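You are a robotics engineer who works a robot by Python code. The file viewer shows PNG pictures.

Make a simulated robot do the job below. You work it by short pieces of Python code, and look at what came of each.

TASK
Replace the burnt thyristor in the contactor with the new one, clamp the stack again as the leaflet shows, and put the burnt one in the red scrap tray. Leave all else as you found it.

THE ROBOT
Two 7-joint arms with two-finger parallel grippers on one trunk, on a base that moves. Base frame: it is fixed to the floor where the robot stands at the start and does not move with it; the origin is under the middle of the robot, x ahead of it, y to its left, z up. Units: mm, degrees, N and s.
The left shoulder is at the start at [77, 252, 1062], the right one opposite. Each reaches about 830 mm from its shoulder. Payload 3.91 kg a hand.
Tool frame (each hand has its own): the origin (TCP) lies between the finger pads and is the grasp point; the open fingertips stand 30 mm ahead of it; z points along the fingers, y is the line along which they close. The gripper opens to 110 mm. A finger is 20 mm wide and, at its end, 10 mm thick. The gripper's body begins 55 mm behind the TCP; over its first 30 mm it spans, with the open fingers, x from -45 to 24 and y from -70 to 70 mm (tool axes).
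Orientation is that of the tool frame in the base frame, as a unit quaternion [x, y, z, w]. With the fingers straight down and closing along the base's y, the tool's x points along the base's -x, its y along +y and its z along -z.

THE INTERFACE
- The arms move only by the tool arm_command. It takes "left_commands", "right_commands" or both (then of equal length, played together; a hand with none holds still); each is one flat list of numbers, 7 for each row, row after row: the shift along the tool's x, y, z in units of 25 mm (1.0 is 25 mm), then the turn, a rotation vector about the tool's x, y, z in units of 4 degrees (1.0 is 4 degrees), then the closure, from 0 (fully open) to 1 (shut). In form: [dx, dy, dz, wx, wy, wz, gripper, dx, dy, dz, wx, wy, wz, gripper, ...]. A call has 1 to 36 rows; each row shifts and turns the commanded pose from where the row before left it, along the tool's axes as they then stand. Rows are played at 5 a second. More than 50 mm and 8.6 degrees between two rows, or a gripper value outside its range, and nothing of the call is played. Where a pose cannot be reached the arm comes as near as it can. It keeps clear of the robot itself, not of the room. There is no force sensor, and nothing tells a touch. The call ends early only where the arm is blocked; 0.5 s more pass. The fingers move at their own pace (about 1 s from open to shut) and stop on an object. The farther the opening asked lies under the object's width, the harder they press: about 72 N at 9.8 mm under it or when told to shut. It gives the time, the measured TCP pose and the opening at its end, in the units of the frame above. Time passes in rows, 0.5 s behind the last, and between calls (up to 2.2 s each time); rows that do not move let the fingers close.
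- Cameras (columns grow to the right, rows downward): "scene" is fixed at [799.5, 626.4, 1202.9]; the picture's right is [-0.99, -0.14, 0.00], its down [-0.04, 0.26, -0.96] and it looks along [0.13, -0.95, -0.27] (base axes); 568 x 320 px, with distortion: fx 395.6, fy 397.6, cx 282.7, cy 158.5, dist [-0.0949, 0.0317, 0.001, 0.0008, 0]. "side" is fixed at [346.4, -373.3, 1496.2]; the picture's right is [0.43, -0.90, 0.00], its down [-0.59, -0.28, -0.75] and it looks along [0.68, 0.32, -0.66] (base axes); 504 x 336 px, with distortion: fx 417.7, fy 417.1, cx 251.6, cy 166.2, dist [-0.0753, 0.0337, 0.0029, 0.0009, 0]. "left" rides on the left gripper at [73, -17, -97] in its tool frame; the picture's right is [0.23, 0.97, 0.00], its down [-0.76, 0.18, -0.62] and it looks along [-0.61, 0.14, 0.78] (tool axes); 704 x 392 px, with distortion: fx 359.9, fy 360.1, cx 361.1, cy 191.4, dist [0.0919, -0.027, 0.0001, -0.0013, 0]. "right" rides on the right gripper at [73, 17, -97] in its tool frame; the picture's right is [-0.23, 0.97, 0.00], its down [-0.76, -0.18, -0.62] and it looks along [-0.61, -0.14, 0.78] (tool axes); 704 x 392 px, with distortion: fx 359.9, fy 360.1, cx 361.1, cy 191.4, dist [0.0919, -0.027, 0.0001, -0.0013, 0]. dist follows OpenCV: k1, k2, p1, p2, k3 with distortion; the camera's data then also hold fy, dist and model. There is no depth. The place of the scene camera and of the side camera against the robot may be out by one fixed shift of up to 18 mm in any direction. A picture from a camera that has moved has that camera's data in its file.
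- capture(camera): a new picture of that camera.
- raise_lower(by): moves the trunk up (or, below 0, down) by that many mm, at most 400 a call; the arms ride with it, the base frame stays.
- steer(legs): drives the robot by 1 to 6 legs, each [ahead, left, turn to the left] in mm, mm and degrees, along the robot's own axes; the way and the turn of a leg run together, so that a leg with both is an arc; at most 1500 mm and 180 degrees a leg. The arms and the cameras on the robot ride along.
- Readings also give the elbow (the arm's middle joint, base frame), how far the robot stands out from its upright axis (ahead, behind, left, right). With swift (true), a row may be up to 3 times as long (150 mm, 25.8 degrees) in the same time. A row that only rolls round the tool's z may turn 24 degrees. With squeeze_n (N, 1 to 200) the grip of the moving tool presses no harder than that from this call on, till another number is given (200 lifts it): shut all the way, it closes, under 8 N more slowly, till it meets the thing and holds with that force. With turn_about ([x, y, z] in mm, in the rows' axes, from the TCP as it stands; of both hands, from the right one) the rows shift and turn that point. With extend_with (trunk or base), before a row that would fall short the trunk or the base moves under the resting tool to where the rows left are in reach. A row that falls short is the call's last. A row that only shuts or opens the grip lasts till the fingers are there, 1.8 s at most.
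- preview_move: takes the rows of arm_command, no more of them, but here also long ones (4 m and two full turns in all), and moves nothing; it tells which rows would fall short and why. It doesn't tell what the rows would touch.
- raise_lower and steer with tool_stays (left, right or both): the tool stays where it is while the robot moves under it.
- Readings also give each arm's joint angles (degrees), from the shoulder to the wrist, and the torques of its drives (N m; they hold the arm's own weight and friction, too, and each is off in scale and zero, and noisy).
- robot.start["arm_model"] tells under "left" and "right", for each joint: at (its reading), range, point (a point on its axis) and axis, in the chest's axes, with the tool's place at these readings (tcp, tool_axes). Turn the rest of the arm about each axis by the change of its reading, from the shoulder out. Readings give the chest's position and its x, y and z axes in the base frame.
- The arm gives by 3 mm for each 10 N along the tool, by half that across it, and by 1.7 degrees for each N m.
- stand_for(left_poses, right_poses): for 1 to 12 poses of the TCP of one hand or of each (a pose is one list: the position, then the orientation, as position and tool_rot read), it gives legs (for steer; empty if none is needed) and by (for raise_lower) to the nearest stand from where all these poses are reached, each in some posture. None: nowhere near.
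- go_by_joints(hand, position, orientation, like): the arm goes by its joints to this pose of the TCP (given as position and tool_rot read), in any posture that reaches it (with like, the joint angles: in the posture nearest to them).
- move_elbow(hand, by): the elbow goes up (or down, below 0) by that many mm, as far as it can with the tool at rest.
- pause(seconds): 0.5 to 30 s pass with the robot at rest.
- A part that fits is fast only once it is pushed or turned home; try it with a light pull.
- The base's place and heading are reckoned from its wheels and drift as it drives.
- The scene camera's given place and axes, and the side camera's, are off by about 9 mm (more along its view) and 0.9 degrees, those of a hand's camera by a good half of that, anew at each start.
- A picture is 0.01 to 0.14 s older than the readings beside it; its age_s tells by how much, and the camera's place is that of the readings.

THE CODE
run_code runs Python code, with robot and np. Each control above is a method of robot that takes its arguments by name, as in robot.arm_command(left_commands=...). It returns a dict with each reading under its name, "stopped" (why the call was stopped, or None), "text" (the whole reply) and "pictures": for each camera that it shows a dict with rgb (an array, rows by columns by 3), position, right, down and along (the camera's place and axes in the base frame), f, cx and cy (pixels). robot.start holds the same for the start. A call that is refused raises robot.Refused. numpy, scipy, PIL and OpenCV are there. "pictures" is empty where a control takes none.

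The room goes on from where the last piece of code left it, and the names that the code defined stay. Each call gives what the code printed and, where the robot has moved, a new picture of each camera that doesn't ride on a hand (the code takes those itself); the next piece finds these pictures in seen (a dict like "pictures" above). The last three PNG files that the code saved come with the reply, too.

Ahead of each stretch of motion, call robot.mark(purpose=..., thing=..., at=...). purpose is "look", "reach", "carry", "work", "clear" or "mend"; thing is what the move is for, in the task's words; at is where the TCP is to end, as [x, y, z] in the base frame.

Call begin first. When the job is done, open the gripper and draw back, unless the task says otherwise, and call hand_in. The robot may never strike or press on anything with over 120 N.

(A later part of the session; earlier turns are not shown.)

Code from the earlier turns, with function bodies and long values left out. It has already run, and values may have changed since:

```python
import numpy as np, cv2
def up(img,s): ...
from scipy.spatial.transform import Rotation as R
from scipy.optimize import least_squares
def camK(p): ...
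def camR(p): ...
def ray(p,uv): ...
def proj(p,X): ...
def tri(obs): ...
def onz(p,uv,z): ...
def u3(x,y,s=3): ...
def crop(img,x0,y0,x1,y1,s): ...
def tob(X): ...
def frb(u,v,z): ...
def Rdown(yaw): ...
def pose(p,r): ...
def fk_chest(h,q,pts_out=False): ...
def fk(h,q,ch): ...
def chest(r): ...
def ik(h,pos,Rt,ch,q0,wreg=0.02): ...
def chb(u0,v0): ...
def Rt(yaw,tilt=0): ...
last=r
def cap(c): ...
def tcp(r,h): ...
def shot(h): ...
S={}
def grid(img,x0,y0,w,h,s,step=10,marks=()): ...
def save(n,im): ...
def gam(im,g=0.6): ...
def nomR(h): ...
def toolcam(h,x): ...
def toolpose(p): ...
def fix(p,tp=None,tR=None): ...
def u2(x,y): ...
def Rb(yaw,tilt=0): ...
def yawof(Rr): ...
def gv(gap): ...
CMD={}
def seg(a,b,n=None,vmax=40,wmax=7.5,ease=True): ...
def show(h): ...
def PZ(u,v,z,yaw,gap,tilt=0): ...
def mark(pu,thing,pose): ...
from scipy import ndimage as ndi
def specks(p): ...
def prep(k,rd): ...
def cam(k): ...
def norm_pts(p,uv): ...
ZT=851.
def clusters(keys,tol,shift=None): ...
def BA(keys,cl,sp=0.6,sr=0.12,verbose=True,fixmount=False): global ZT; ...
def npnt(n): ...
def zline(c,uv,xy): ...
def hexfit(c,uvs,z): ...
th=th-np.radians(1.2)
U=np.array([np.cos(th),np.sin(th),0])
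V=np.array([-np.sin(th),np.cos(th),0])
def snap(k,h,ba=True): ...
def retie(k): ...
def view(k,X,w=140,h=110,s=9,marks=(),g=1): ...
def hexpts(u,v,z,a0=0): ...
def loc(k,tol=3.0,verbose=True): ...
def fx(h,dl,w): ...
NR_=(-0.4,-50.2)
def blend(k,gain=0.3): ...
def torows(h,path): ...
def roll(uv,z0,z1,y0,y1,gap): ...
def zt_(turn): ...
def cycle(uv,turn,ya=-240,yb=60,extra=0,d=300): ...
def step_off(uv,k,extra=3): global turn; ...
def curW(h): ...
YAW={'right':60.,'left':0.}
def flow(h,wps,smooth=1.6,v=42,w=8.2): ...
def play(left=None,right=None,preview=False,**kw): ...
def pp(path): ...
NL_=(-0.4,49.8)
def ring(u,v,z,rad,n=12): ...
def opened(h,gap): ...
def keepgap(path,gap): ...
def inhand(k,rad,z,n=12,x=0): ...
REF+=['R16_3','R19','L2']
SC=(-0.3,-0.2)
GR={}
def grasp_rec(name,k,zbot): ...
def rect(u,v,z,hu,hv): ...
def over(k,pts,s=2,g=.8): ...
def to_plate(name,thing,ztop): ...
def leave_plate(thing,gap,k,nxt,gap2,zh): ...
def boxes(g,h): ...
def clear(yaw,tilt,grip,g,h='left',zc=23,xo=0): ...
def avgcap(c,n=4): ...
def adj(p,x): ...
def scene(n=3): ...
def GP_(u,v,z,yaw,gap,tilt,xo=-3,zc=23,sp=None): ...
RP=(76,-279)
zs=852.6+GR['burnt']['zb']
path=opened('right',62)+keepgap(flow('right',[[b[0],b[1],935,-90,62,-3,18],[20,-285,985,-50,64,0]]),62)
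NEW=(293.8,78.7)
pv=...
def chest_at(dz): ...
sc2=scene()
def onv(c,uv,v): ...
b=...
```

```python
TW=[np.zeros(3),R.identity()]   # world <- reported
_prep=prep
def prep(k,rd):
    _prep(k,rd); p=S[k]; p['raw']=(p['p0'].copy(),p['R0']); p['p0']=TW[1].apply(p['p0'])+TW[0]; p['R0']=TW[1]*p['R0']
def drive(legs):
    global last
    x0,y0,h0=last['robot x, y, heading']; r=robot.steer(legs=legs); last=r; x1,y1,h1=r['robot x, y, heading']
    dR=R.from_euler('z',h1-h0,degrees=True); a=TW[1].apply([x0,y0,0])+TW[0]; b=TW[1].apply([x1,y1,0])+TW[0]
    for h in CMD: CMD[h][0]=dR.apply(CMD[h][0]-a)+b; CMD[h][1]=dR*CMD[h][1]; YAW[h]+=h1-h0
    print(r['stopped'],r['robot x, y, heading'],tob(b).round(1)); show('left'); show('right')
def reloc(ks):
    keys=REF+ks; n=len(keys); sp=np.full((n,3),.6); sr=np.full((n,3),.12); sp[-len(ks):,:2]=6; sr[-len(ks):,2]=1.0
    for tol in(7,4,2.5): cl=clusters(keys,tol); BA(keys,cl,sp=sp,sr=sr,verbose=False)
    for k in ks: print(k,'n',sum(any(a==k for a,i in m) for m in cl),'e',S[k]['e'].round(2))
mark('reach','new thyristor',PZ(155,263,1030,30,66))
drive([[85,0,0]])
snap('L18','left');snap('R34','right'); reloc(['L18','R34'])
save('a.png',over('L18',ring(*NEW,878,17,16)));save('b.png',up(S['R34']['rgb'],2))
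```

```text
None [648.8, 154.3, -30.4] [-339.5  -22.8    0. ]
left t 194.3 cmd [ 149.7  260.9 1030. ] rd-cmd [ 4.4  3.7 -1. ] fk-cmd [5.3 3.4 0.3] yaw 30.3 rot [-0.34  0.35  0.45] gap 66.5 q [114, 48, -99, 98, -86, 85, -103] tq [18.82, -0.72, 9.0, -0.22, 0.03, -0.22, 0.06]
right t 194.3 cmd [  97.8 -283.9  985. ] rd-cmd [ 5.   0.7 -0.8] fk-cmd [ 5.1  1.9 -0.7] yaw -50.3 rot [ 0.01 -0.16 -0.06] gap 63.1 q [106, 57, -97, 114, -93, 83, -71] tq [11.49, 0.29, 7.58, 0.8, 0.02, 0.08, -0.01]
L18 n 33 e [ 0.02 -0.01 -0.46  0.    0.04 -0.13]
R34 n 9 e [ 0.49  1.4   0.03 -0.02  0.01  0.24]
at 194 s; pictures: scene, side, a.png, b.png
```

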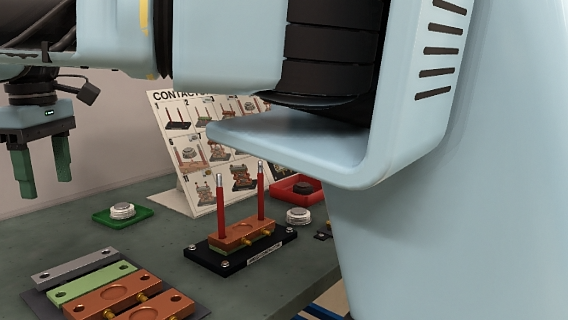

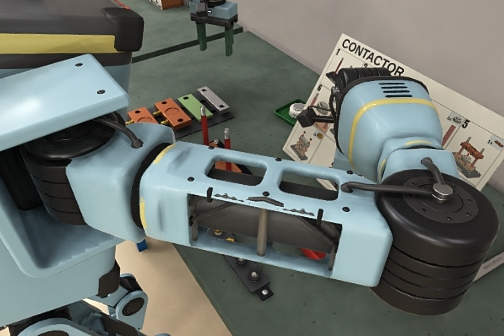

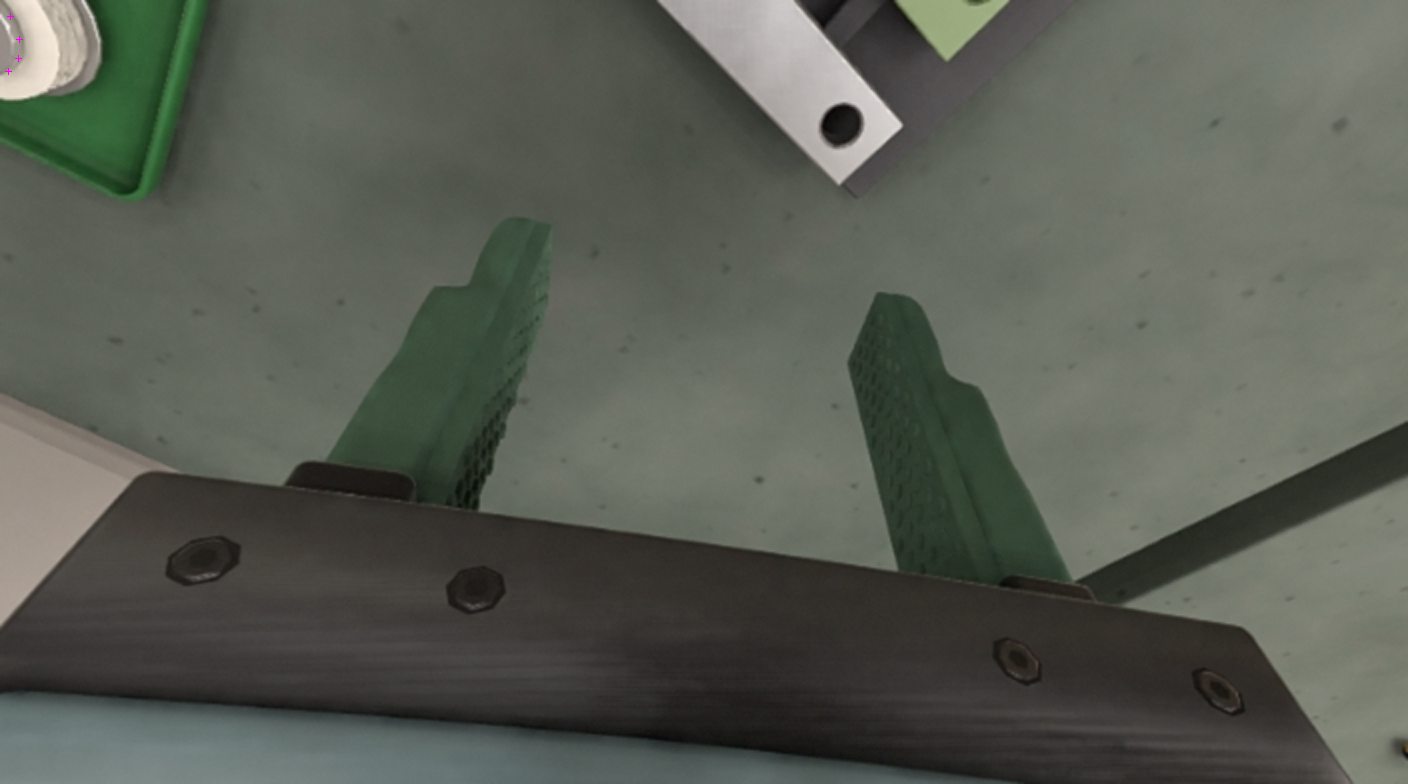

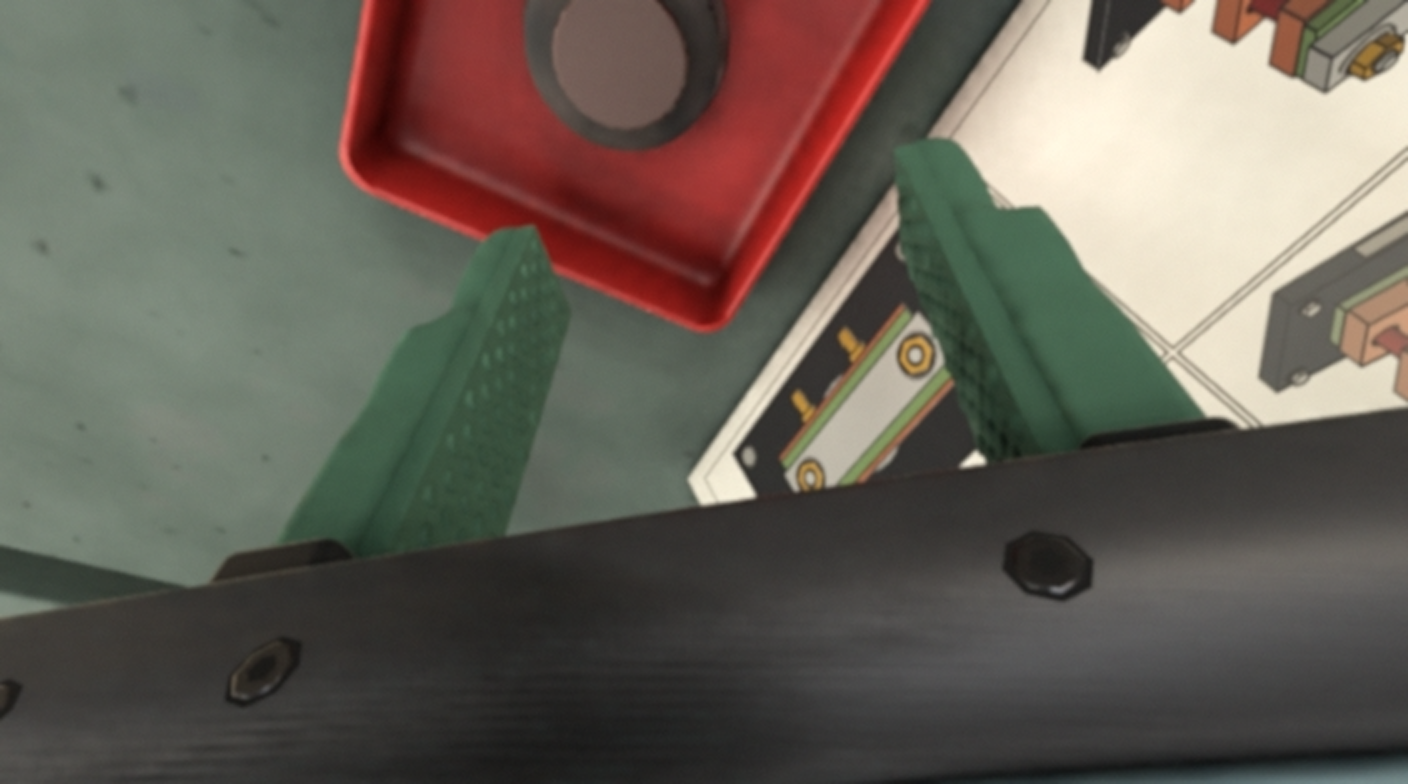

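```python
retie('L18');retie('R34')
def curW(h):
    p,Rr,g=CMD[h]; b=tob(p); z=Rr.apply([0,0,1]); x=Rr.apply([1,0,0]); y=yawof(Rr); y+=360*round((YAW[h]-y)/360)
    return np.r_[b,y,110*(1-g),np.degrees(np.arctan2(x[2],-z[2]))]
path=flow('left',[[265,120,990,14,66,-2],GP_(*NEW,915,10,66,-3,sp=25)])
t=GP_(*NEW,870,10,62,-3)
play(left=path+[PZ(*t)],preview=True)
mark('reach','new thyristor',path[-1])
r=play(left=path)
snap('L19','left'); loc('L19')
save('a.png',over('L19',ring(*NEW,878,17,24)+ring(*NEW,874,25,24),2))
```

```text
10 rows: every row is in reach
left t 196.4 cmd [289.7  78.  937.8] rd-cmd [-0.3  1.6 -0.5] fk-cmd [-0.1  1.9 -0.3] yaw 10.2 rot [ 0.31 -0.21  0.17] gap 66.5 q [101, 4, -98, 43, -90, 78, -132] tq [24.13, 0.08, 6.0, 0.37, -0.09, -0.3, 0.09]
L19 n 11 at [290.21  79.82 937.32] err [ 0.55  1.85 -0.49] yaw 10.2 rot [ 0.33 -0.12  0.19] e [ 0.62 -0.08 -0.28  0.    0.02 -0.02]
at 196 s; pictures: scene, side, a.png
```

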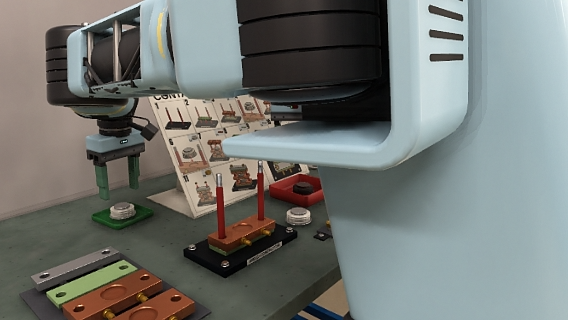

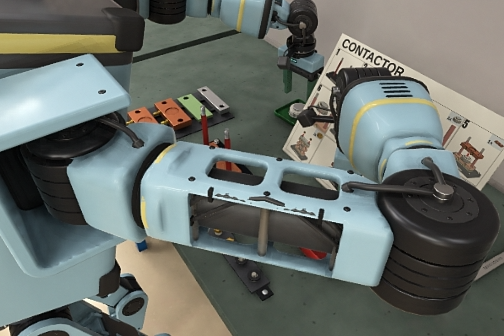

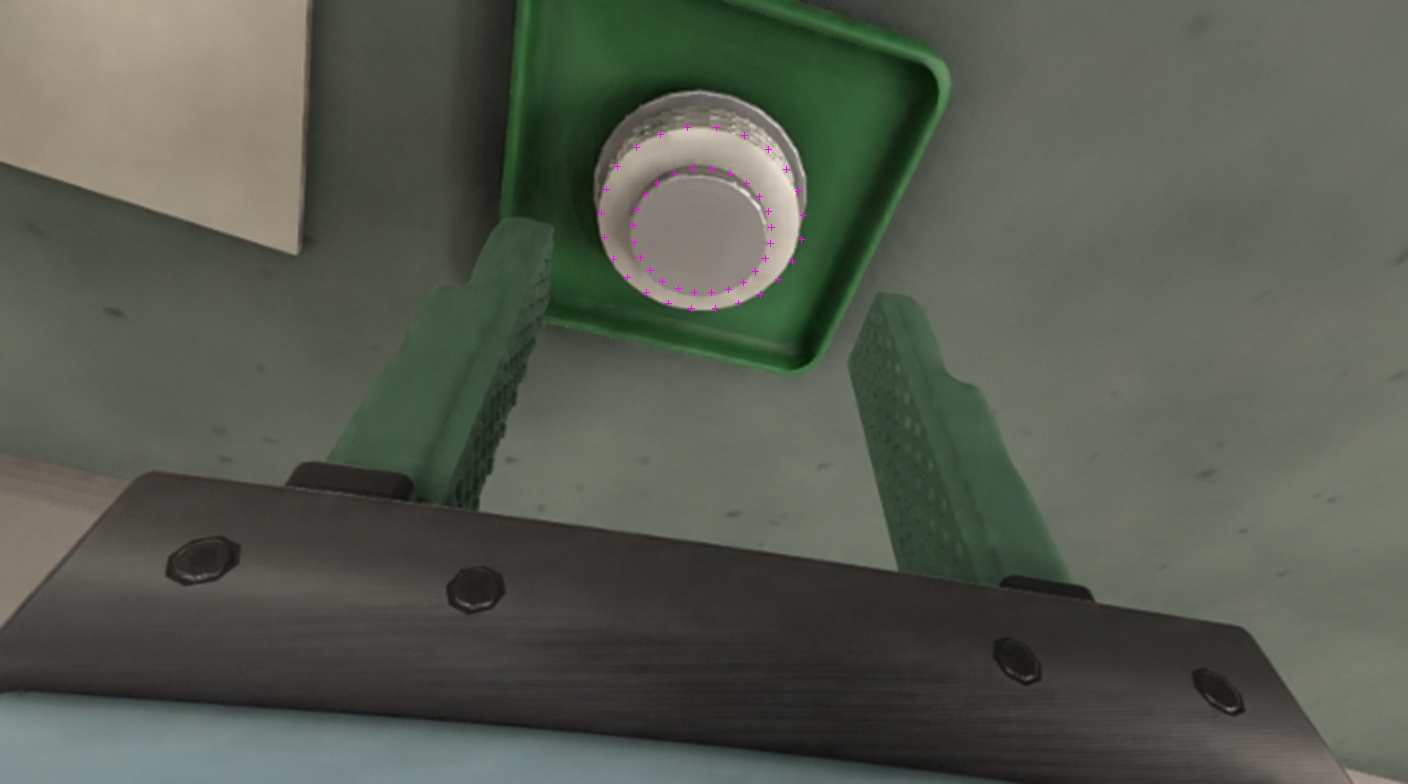

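```python
sc2=scene()
X,e=tri([(cam('L0'),u2(433,384)),(cam('R0'),u2(1067,402)),(cam('R16_3'),u2(324,516)),(cam('L19'),u2(699,235)),(sc2,u3(366,616))]);print('new top',tob(X).round(1),np.round(e,1))
zt=tob(X)[2]; NEW=tuple(tob(onz(cam('L19'),u2(699,235),zt))[:2]); print(NEW)
NEWTOP=zt
if 876.5<zt<881:
    blend('L19',0.75)
    path=flow('left',[GP_(*NEW,zt+8,10,63,-3,sp=16),GP_(*NEW,zt-7,10,62,-3,sp=6)])+[PZ(*GP_(*NEW,zt-7,10,0,-3))]
    mark('reach','new thyristor',path[-1])
    r=play(left=path,squeeze_n=45)
    snap('L20','left'); loc('L20')
    save('a.png',over('L20',ring(*NEW,zt,17,24)+ring(*NEW,zt-4.2,25,24),2))
```

```text
new top [293.7  78.4 878.2] [0.1 1.1 1.1 0.6 0.4]
(np.float64(294.0504157165271), np.float64(77.81673634026627))
left t 198.8 cmd [289.9  77.1 894.1] rd-cmd [ 0.1 -0.6 -0.5] fk-cmd [-0.6 -0.4  0.5] yaw 9.9 rot [-0.11 -0.01 -0.06] gap 49.1 q [97, 2, -99, 38, -91, 74, -134] tq [24.3, -0.28, 5.61, -0.01, 0.14, -0.11, 0.08]
L20 n 6 at [290.38  76.37 894.02] err [ 0.46 -0.72 -0.04] yaw 9.8 rot [-0.14 -0.   -0.17] e [ 0.43 -0.04 -0.2  -0.01  0.02 -0.03]
at 199 s; pictures: scene, side, a.png
```

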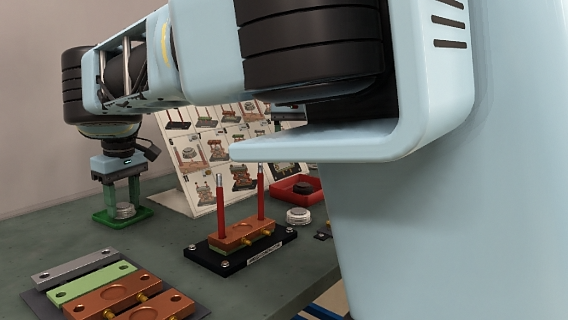

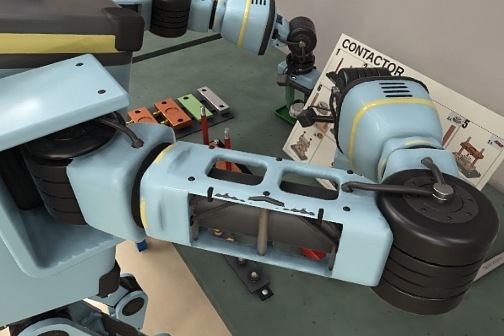

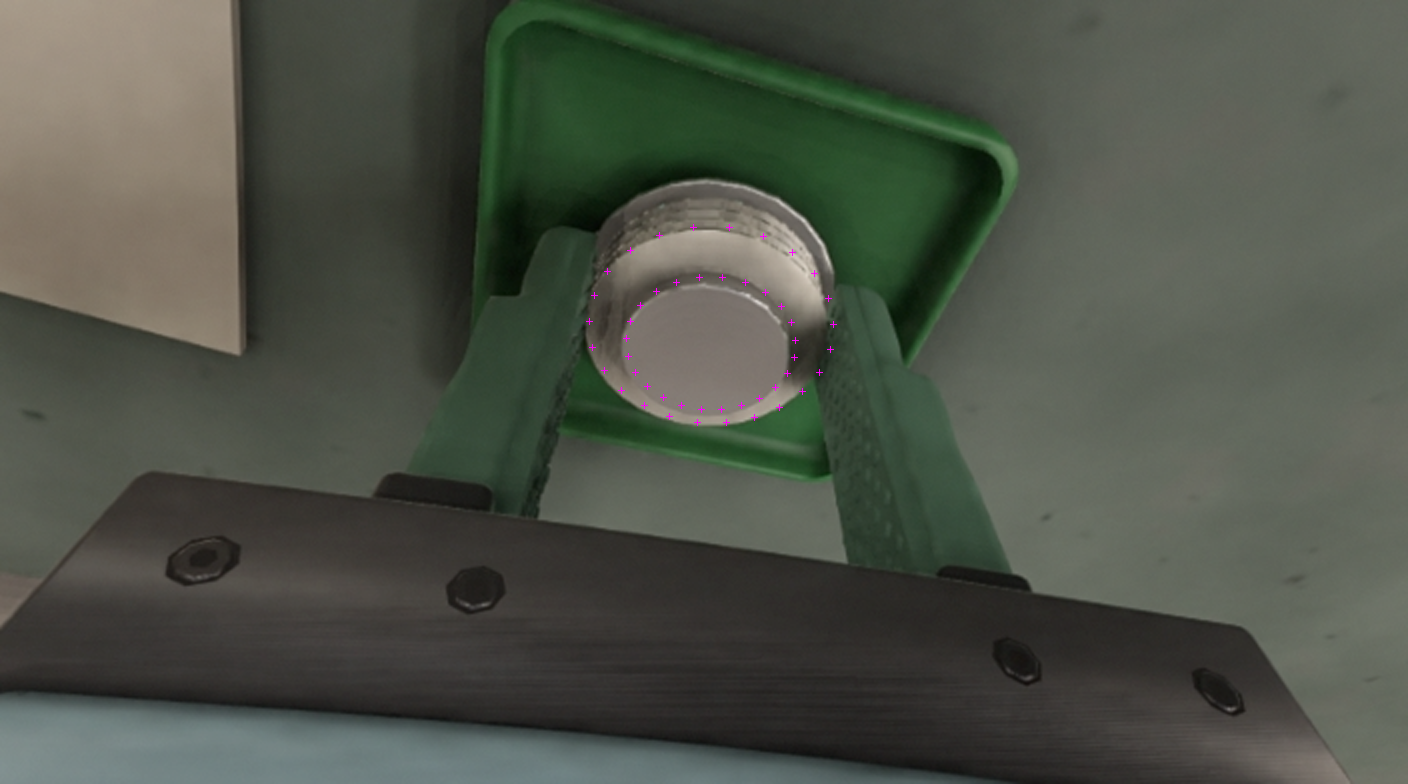

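```python
blend('L20',0.5)
b=tob(CMD['left'][0])
path=flow('left',[[b[0],b[1],925,10,0,-3,15],[240,70,1010,40,0,-3],[85,-1,1066,90,0,-3]])
play(left=path,preview=True)
mark('carry','new thyristor',PZ(0,-4,1066,90,0))
r=play(left=path)
drive([[-85,0,0]])
snap('L21','left');snap('R35','right'); reloc(['L21','R35'])
print(tob(S['L21']['p1']).round(2),tob(S['R35']['p1']).round(2))
save('a.png',over('L21',ring(*SC,890,18.3,16)+[frb(*NL_,1003),frb(*NR_,1003)],2))
```

```text
14 rows: every row is in reach
left t 202.1 cmd [  85.   -1. 1066.] rd-cmd [-0.2 -1.1  0.5] fk-cmd [ 0.6 -0.7  1.5] yaw 90.0 rot [ 0.04  0.01 -0.  ] gap 49.1 q [117, 13, -96, 98, -80, 88, -8] tq [20.01, -0.02, 9.51, -1.47, 0.09, -0.04, 0.04]
None [580.1, 198.9, -30.1] [-421.4  -21.7    0. ]
left t 203.7 cmd [   2.8    2.3 1066. ] rd-cmd [-2.  -6.2 -0.5] fk-cmd [-1.2 -6.   0.2] yaw 90.0 rot [ 0.08  0.17 -0.3 ] gap 49.1 q [117, 13, -96, 98, -80, 88, -8] tq [20.46, 0.84, 9.5, -1.48, 0.11, -0.08, 0.01]
right t 203.7 cmd [  21.6 -277.4  984.2] rd-cmd [-1.  -6.5 -0.8] fk-cmd [-1.2 -7.  -1.1] yaw -50.1 rot [ 0.01  0.08 -0.47] gap 63.1 q [106, 57, -97, 114, -94, 83, -71] tq [11.45, 0.25, 7.57, 0.86, 0.07, 0.15, -0.02]
L21 n 27 e [ 0.68  0.17 -0.1  -0.01 -0.03 -0.11]
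R35 n 11 e [ 0.6   0.49  0.15 -0.02  0.03  0.06]
[   1.76   -3.86 1066.39] [  20.72 -283.47  983.37]
at 204 s; pictures: scene, side, a.png
```

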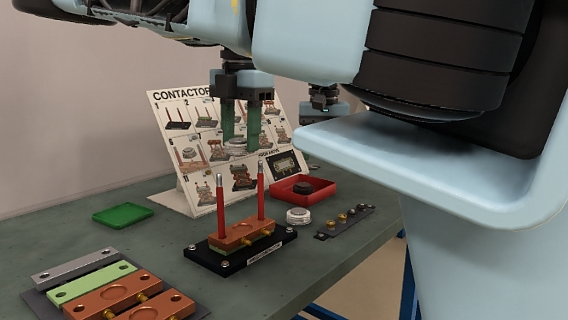

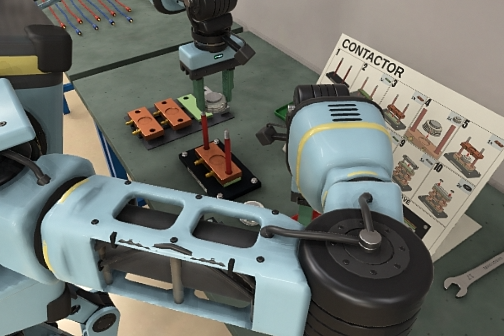

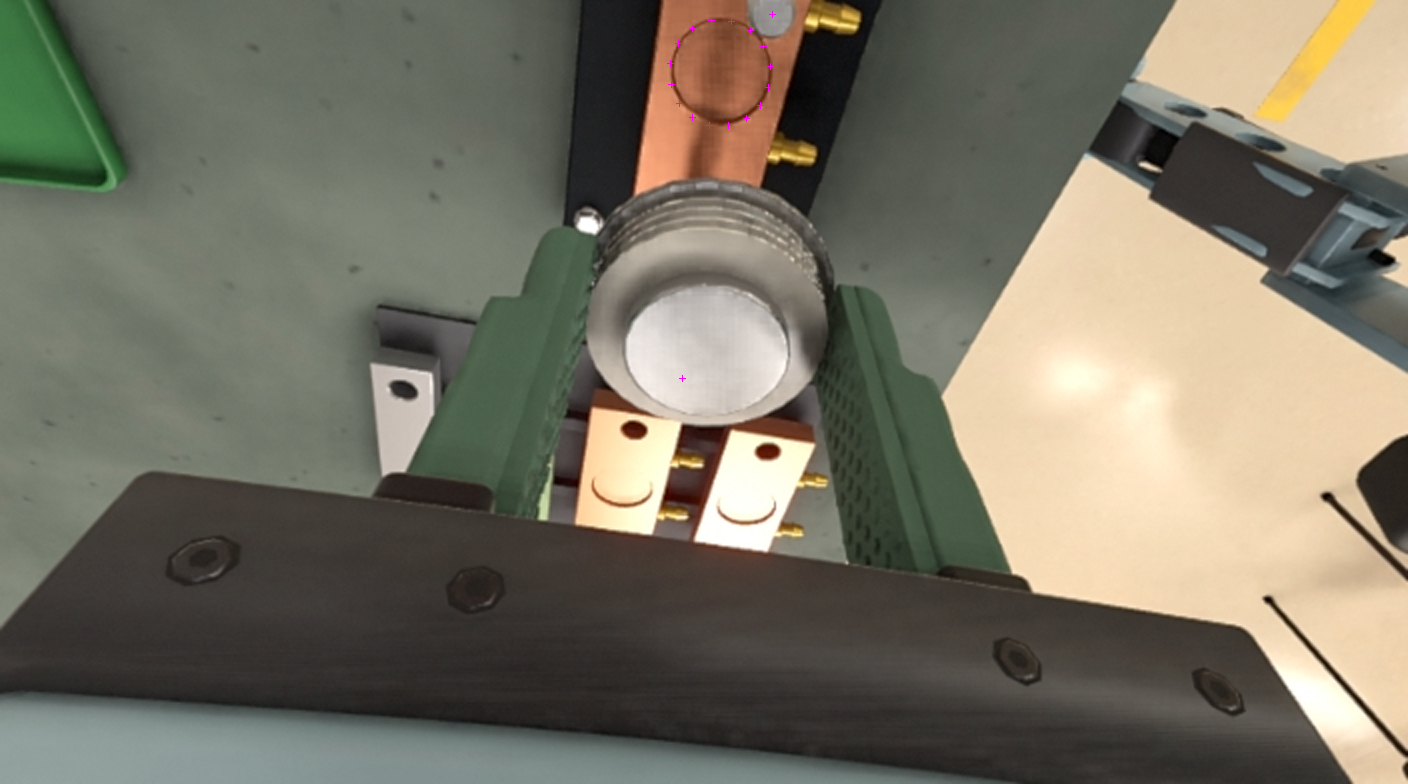

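```python
retie('L21');retie('R35')
c=cam('L21'); sc2=scene(5)
def edgefit(c,pts_fn,x0,sgn=None,span=2.5,img=None,iters=3,free=None):
    g=(c['rgb'].astype(np.float32) if img is None else img); x=np.array(x0,float); free=list(range(len(x))) if free is None else free
    for it in range(iters):
        Pw,Nw=pts_fn(x); a=proj(c,Pw); bb=proj(c,Pw+0.2*Nw); n=(bb-a); n/=np.linalg.norm(n,axis=1)[:,None]
        ts=np.arange(-span,span+.01,.1); q=a[:,None,:]+ts[None,:,None]*n[:,None,:]
        val=np.stack([ndi.map_coordinates(g[...,ch],[q[...,1],q[...,0]],order=3,mode='nearest') for ch in range(3)],-1)
        d=np.linalg.norm(np.gradient(val,axis=1),axis=-1); d=ndi.gaussian_filter1d(d,2,axis=1); j=d.argmax(1); e=a+ts[j][:,None]*n; w=np.minimum(1,d.max(1)/np.median(d.max(1)))
        def f(y):
            xx=x.copy(); xx[free]=y; return w*((proj(c,pts_fn(xx)[0])-e)*n).sum(1)
        o=least_squares(f,x[free],loss='soft_l1',f_scale=.3); x[free]=o.x; span=max(1.5,span*.7)
    return x,np.median(np.abs(o.fun)).round(2)
def circ(a0=0,a1=360,n=48):
    def fn(x):
        a=np.radians(np.linspace(a0,a1,n,endpoint=False)); N=np.cos(a)[:,None]*U+np.sin(a)[:,None]*V
        return frb(x[0],x[1],x[2])+x[3]*N,N
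    return fn
hb=tob(S['L21']['p1']);print(hb)
for dz in(-16,-15,-14):
    z=hb[2]+dz; X=tob(onz(c,u2(707,350),z))
    print(dz,'face',edgefit(c,circ(),[X[0],X[1],z,16.4],free=[0,1,3]),'cer',edgefit(c,circ(),[X[0],X[1],z-4,24.7],free=[0,1,3]))
# the same for the good thyristor on the bench, whose height is known, and the seat
c30=cam('R30')
for z in(875,876,877):
    X=tob(onz(c30,(360.5,138),z));print(z,'face',edgefit(c30,circ(),[X[0],X[1],z,16.4],free=[0,1,3]),'cer',edgefit(c30,circ(),[X[0],X[1],z-4,24.7],free=[0,1,3]))
print('seat',edgefit(c,circ(),[*SC,890,18.4],free=[0,1,3]))
z=hb[2]-15;X=tob(onz(c,u2(707,350),z))
save('a.png',np.hstack([grid(gam(sc2['rgb'],.9),212,125,50,45,16,marks=proj(sc2,ring(X[0],X[1],z,17,16)+ring(X[0],X[1],z-4.2,25,16))),grid(gam(sc2['rgb'],.9),273,195,50,45,16,marks=proj(sc2,ring(-10.2,-155.3,875.9,17,16)+ring(-10.2,-155.3,871.7,25,16)))]))
```

```text
[   1.76367331   -3.85745787 1066.38694477]
-16 face (array([   1.43877682,    1.98408776, 1050.38694477,   16.51195781]), np.float64(0.18)) cer (array([   1.73523326,    0.52305512, 1046.38694477,   25.19435275]), np.float64(0.26))
-15 face (array([   1.58731225,    1.21028176, 1051.38694477,   16.3689305 ]), np.float64(0.17)) cer (array([   1.88664899,   -0.23101167, 1047.38694477,   24.97575547]), np.float64(0.25))
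-14 face (array([   1.74094015,    0.41354184, 1052.38694477,   16.21953459]), np.float64(0.15)) cer (array([   2.02692374,   -0.98092536, 1048.38694477,   24.76572908]), np.float64(0.25))
875 face (array([  -9.67960996, -155.25171561,  875.        ,   16.84990629]), np.float64(0.29)) cer (array([ -10.52369082, -155.4114096 ,  871.        ,   24.69720895]), np.float64(0.1))
876 face (array([ -10.22092847, -155.51053884,  876.        ,   16.68774737]), np.float64(0.29)) cer (array([ -11.03416165, -155.65995966,  872.        ,   24.46511062]), np.float64(0.1))
877 face (array([ -10.82922574, -155.67565631,  877.        ,   16.539358  ]), np.float64(0.23)) cer (array([ -11.54794803, -155.91233988,  873.        ,   24.25148137]), np.float64(0.11))
seat (array([ -0.39488946,  -1.03464992, 890.        ,  18.23975383]), np.float64(0.15))
at 204 s; pictures: a.png
```

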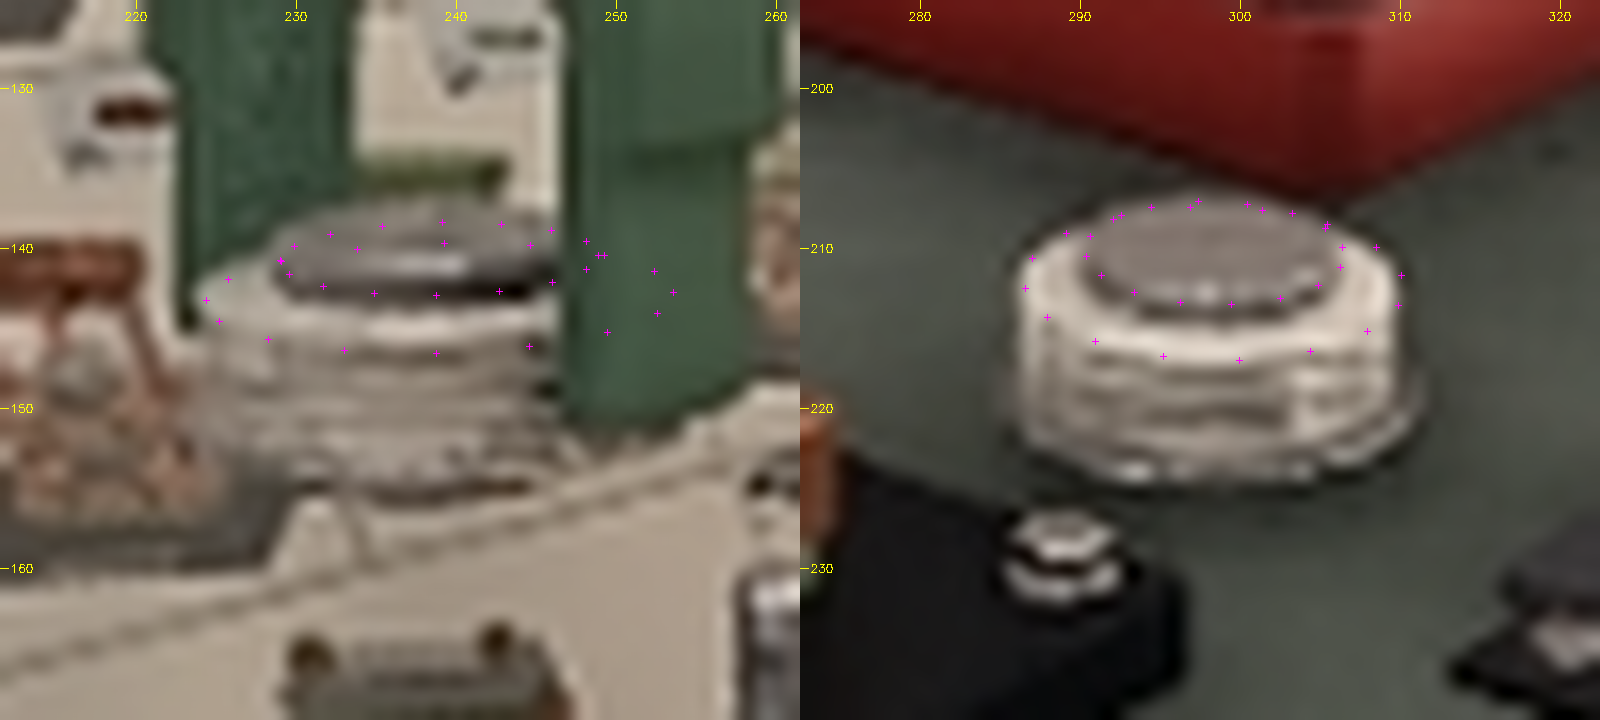

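```python
TN=(-0.35,-4.2)
path=flow('left',[[*TN,1040,90,0,-3,20],[*TN,950,90,0,-3,24],[*TN,934,90,0,-3,10]])
mark('carry','new thyristor',path[-1])
r=play(left=path)
snap('L22','left'); loc('L22')
hb=tob(S['L22']['p1']); c=cam('L22'); X=hb+[0.05,3.9,-13.5]; print('thyristor top',X)
sc2=scene(5)
save('a.png',over('L22',ring(*X,16.3,16)+ring(X[0],X[1],X[2]-5,24.6,16)+[frb(*NL_,1003),frb(*NR_,1003)],2))
save('b.png',grid(gam(sc2['rgb'],.9),205,195,75,55,16,marks=proj(sc2,ring(*X,17,16)+ring(X[0],X[1],X[2]-4.2,25,16)+ring(*SC,890,18.3,16))))
```

```text
left t 205.8 cmd [ -0.3  -4.2 934. ] rd-cmd [-0.9 -1.4 -0.5] fk-cmd [-0.4 -0.7  0.4] yaw 90.0 rot [ 0.04  0.01 -0.  ] gap 49.1 q [105, 11, -105, 96, -93, 78, -6] tq [20.39, -0.56, 9.47, 0.31, 0.01, -0.14, 0.03]
L22 n 17 at [ -1.22  -4.78 934.11] err [-0.87 -0.58  0.11] yaw 89.8 rot [ 0.01 -0.01 -0.16] e [-0.11 -0.06 -0.23 -0.03 -0.01 -0.06]
thyristor top [ -1.17027595  -0.88103693 920.60561682]
at 206 s; pictures: scene, side, a.png, b.png
```

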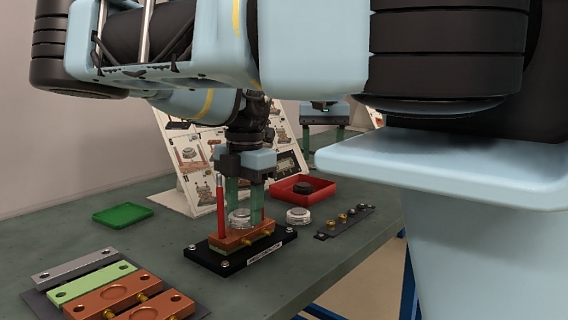

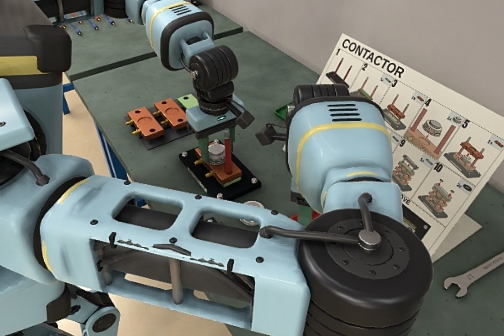

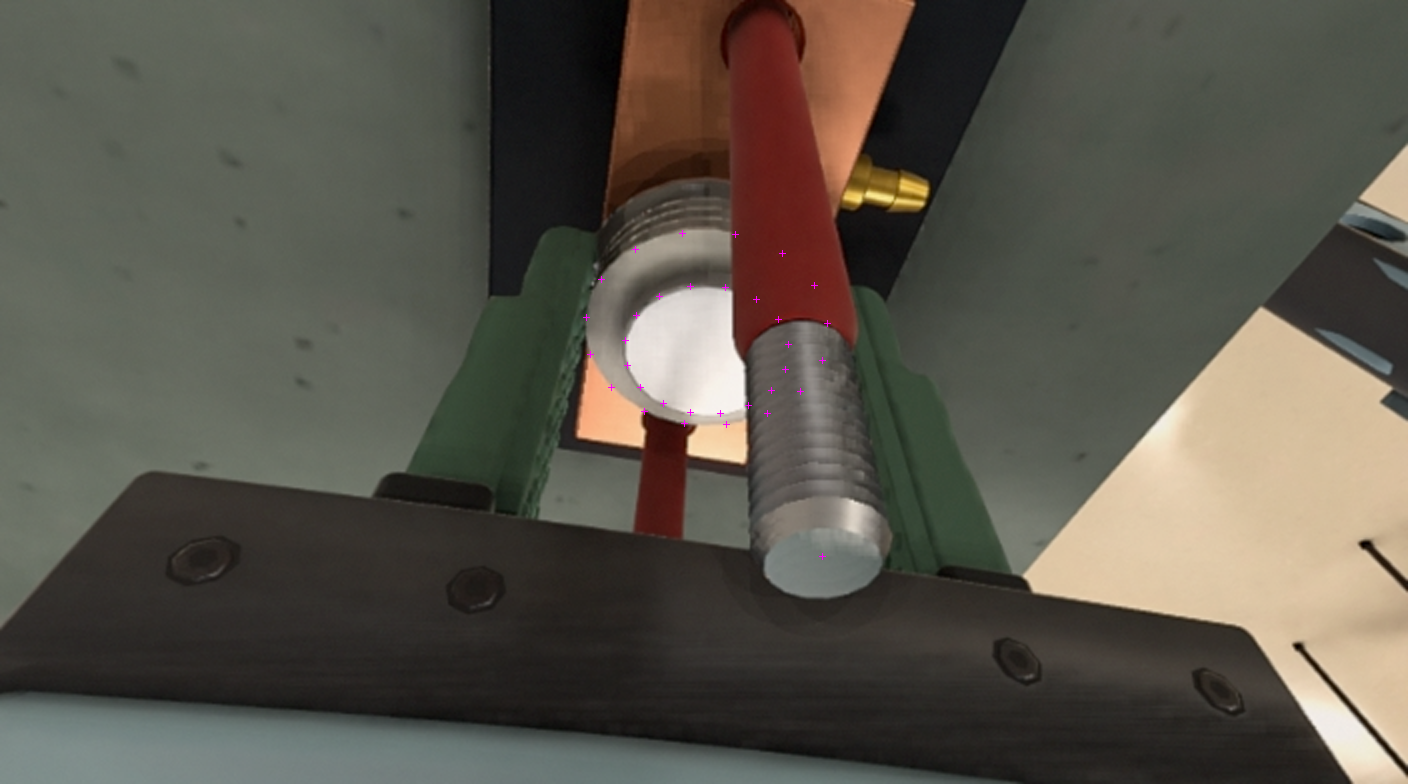

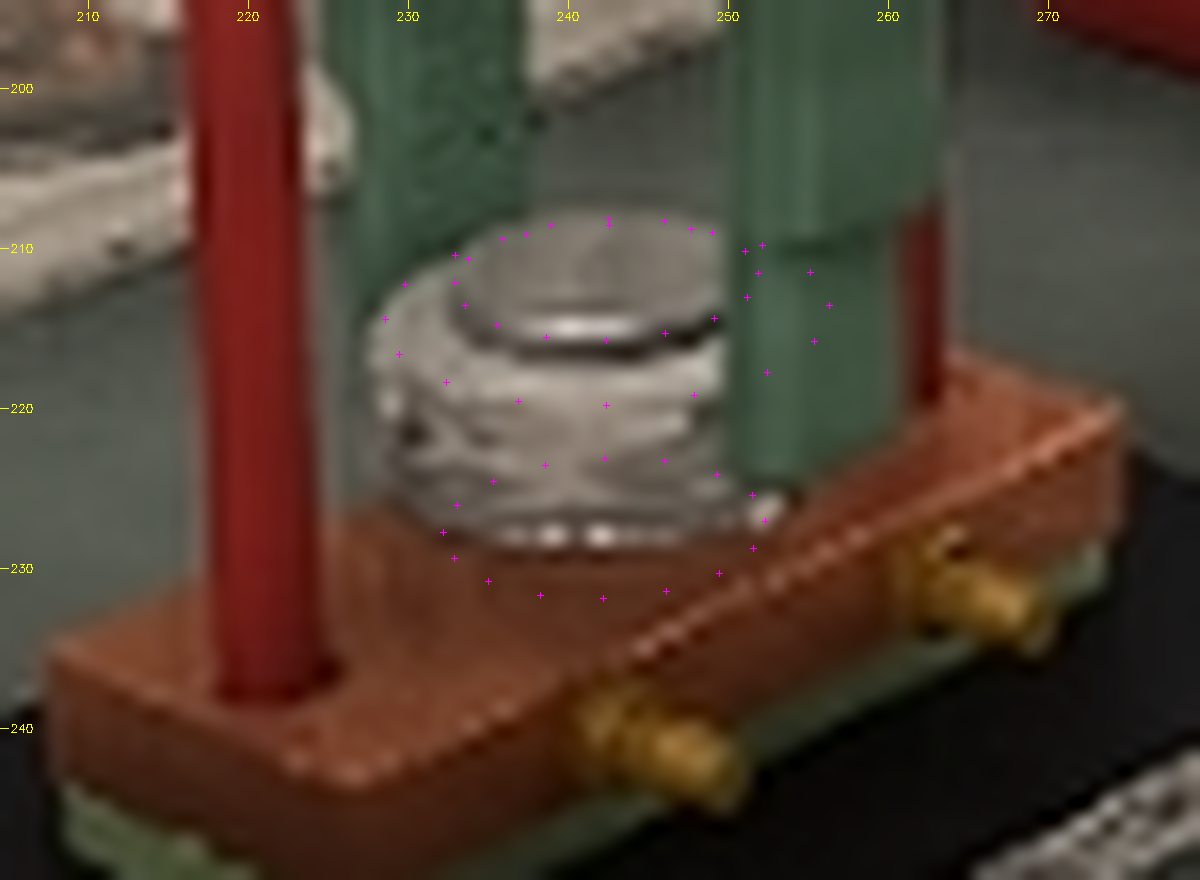

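```python
blend('L22',0.75)
path=[PZ(*TN,z,90,0,-3) for z in(932.5,930,927.5,925.4)]
mark('carry','new thyristor',path[-1])
r=play(left=path)
snap('L23','left'); loc('L23')
hb=tob(S['L23']['p1']); X=hb+[0.05,3.9,-13.5]; print('thyristor top',X)
sc2=scene(5)
save('a.png',over('L23',ring(*X,16.3,16)+ring(X[0],X[1],X[2]-5,24.6,16)+[frb(*NL_,1003),frb(*NR_,1003)],2))
save('b.png',grid(gam(sc2['rgb'],.9),205,195,75,55,16,marks=proj(sc2,ring(*SC,912.5,17,16)+ring(*SC,908.3,25,16))))
```

```text
left t 206.9 cmd [ -0.3  -4.2 925.4] rd-cmd [-1.5 -0.   1.5] fk-cmd [-0.3 -0.5  2.1] yaw 90.3 rot [-0.12  0.05  0.25] gap 49.1 q [105, 11, -105, 96, -94, 78, -6] tq [17.93, 0.85, 7.25, 0.65, 0.14, 0.21, 0.13]
L23 n 16 at [ -1.02  -4.24 927.26] err [-0.67 -0.04  1.86] yaw 90.2 rot [-0.13  0.    0.25] e [ 0.14  0.05 -0.28 -0.02  0.02 -0.03]
thyristor top [ -0.96996563  -0.34436868 913.76155195]
at 207 s; pictures: scene, side, a.png, b.png
```

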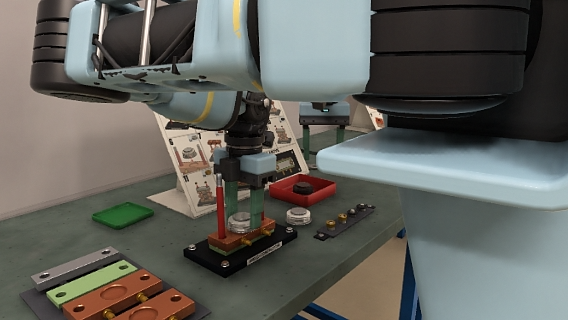

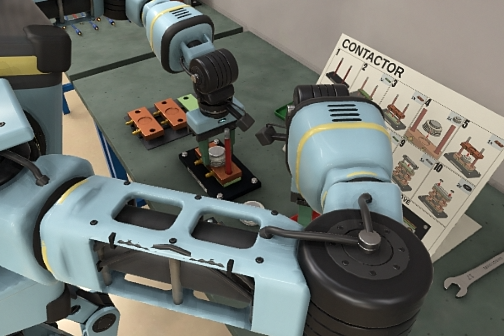

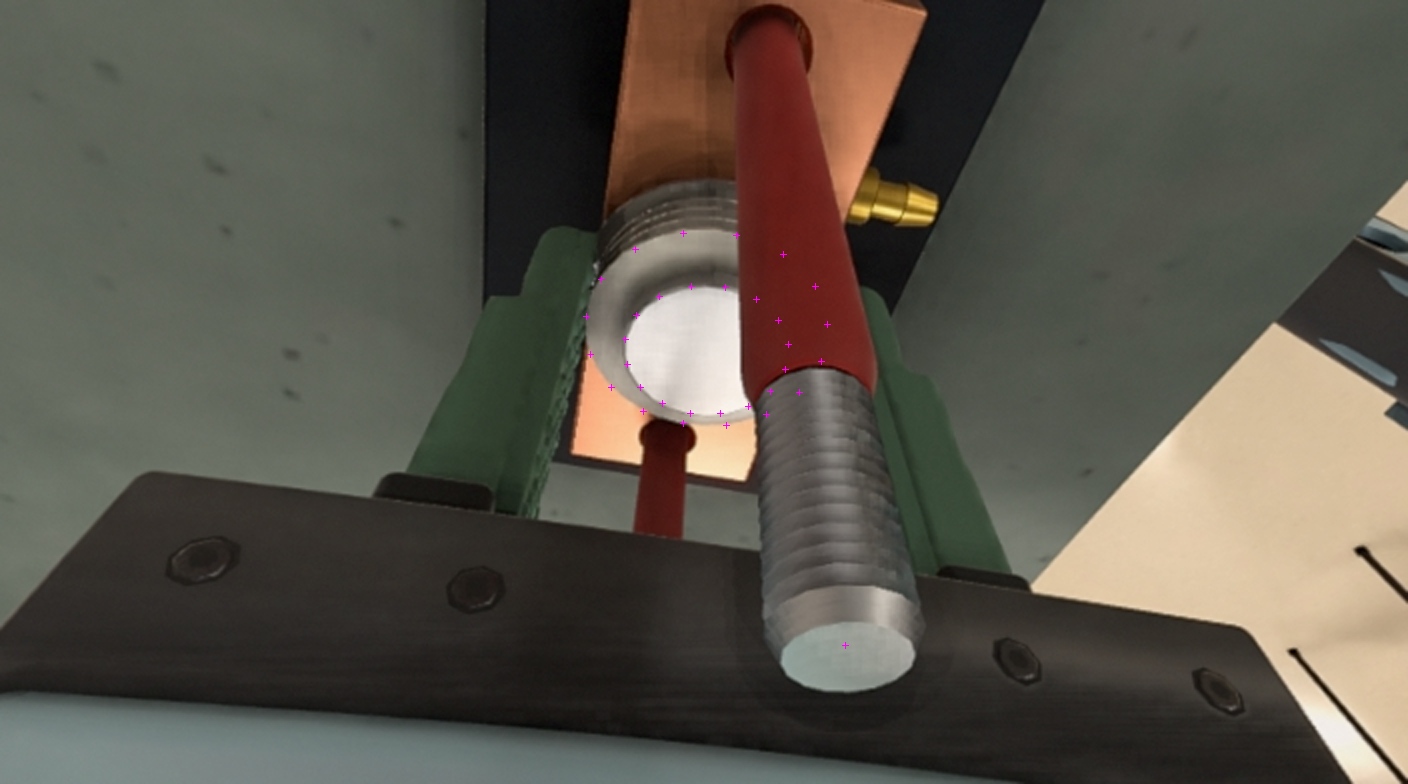

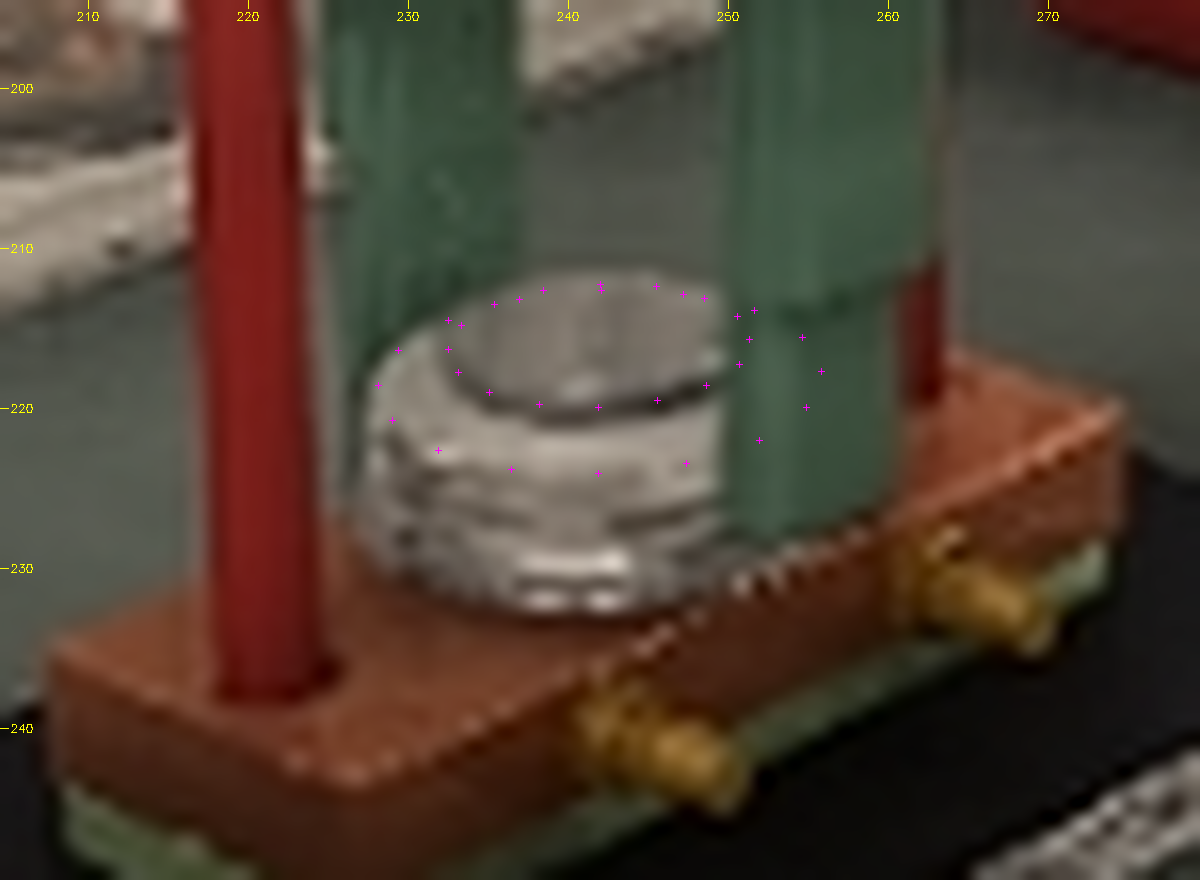

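```python
path=[PZ(TN[0]+0.6,TN[1],925.4,90,0,-3)]*2+[PZ(TN[0]+0.6,TN[1],925.4,90,62,-3)]
mark('work','new thyristor',path[-1])
r=play(left=path)
snap('L24','left'); loc('L24')
sc2=scene(5); SN=sc2
save('a.png',over('L24',ring(*SC,912.5,16.3,16)+ring(*SC,907.5,24.6,16)+[frb(*NL_,1003),frb(*NR_,1003)],2))
save('b.png',grid(gam(sc2['rgb'],.9),205,195,75,55,16,marks=proj(sc2,ring(*SC,912.5,17,16)+ring(*SC,908.3,25,16))))
```

```text
left t 207.9 cmd [  0.3  -4.2 925.4] rd-cmd [-2.6  1.7  0.7] fk-cmd [-0.9  0.1 -0. ] yaw 90.4 rot [-0.08  0.2   0.36] gap 61.9 q [104, 11, -105, 96, -94, 78, -6] tq [19.99, -0.95, 8.76, 0.36, 0.03, -0.1, 0.05]
L24 n 16 at [ -0.86  -3.57 925.32] err [-1.11  0.63 -0.08] yaw 90.3 rot [-0.07  0.12  0.29] e [ 0.56 -0.24 -0.63 -0.02 -0.06 -0.04]
at 208 s; pictures: scene, side, a.png, b.png
```

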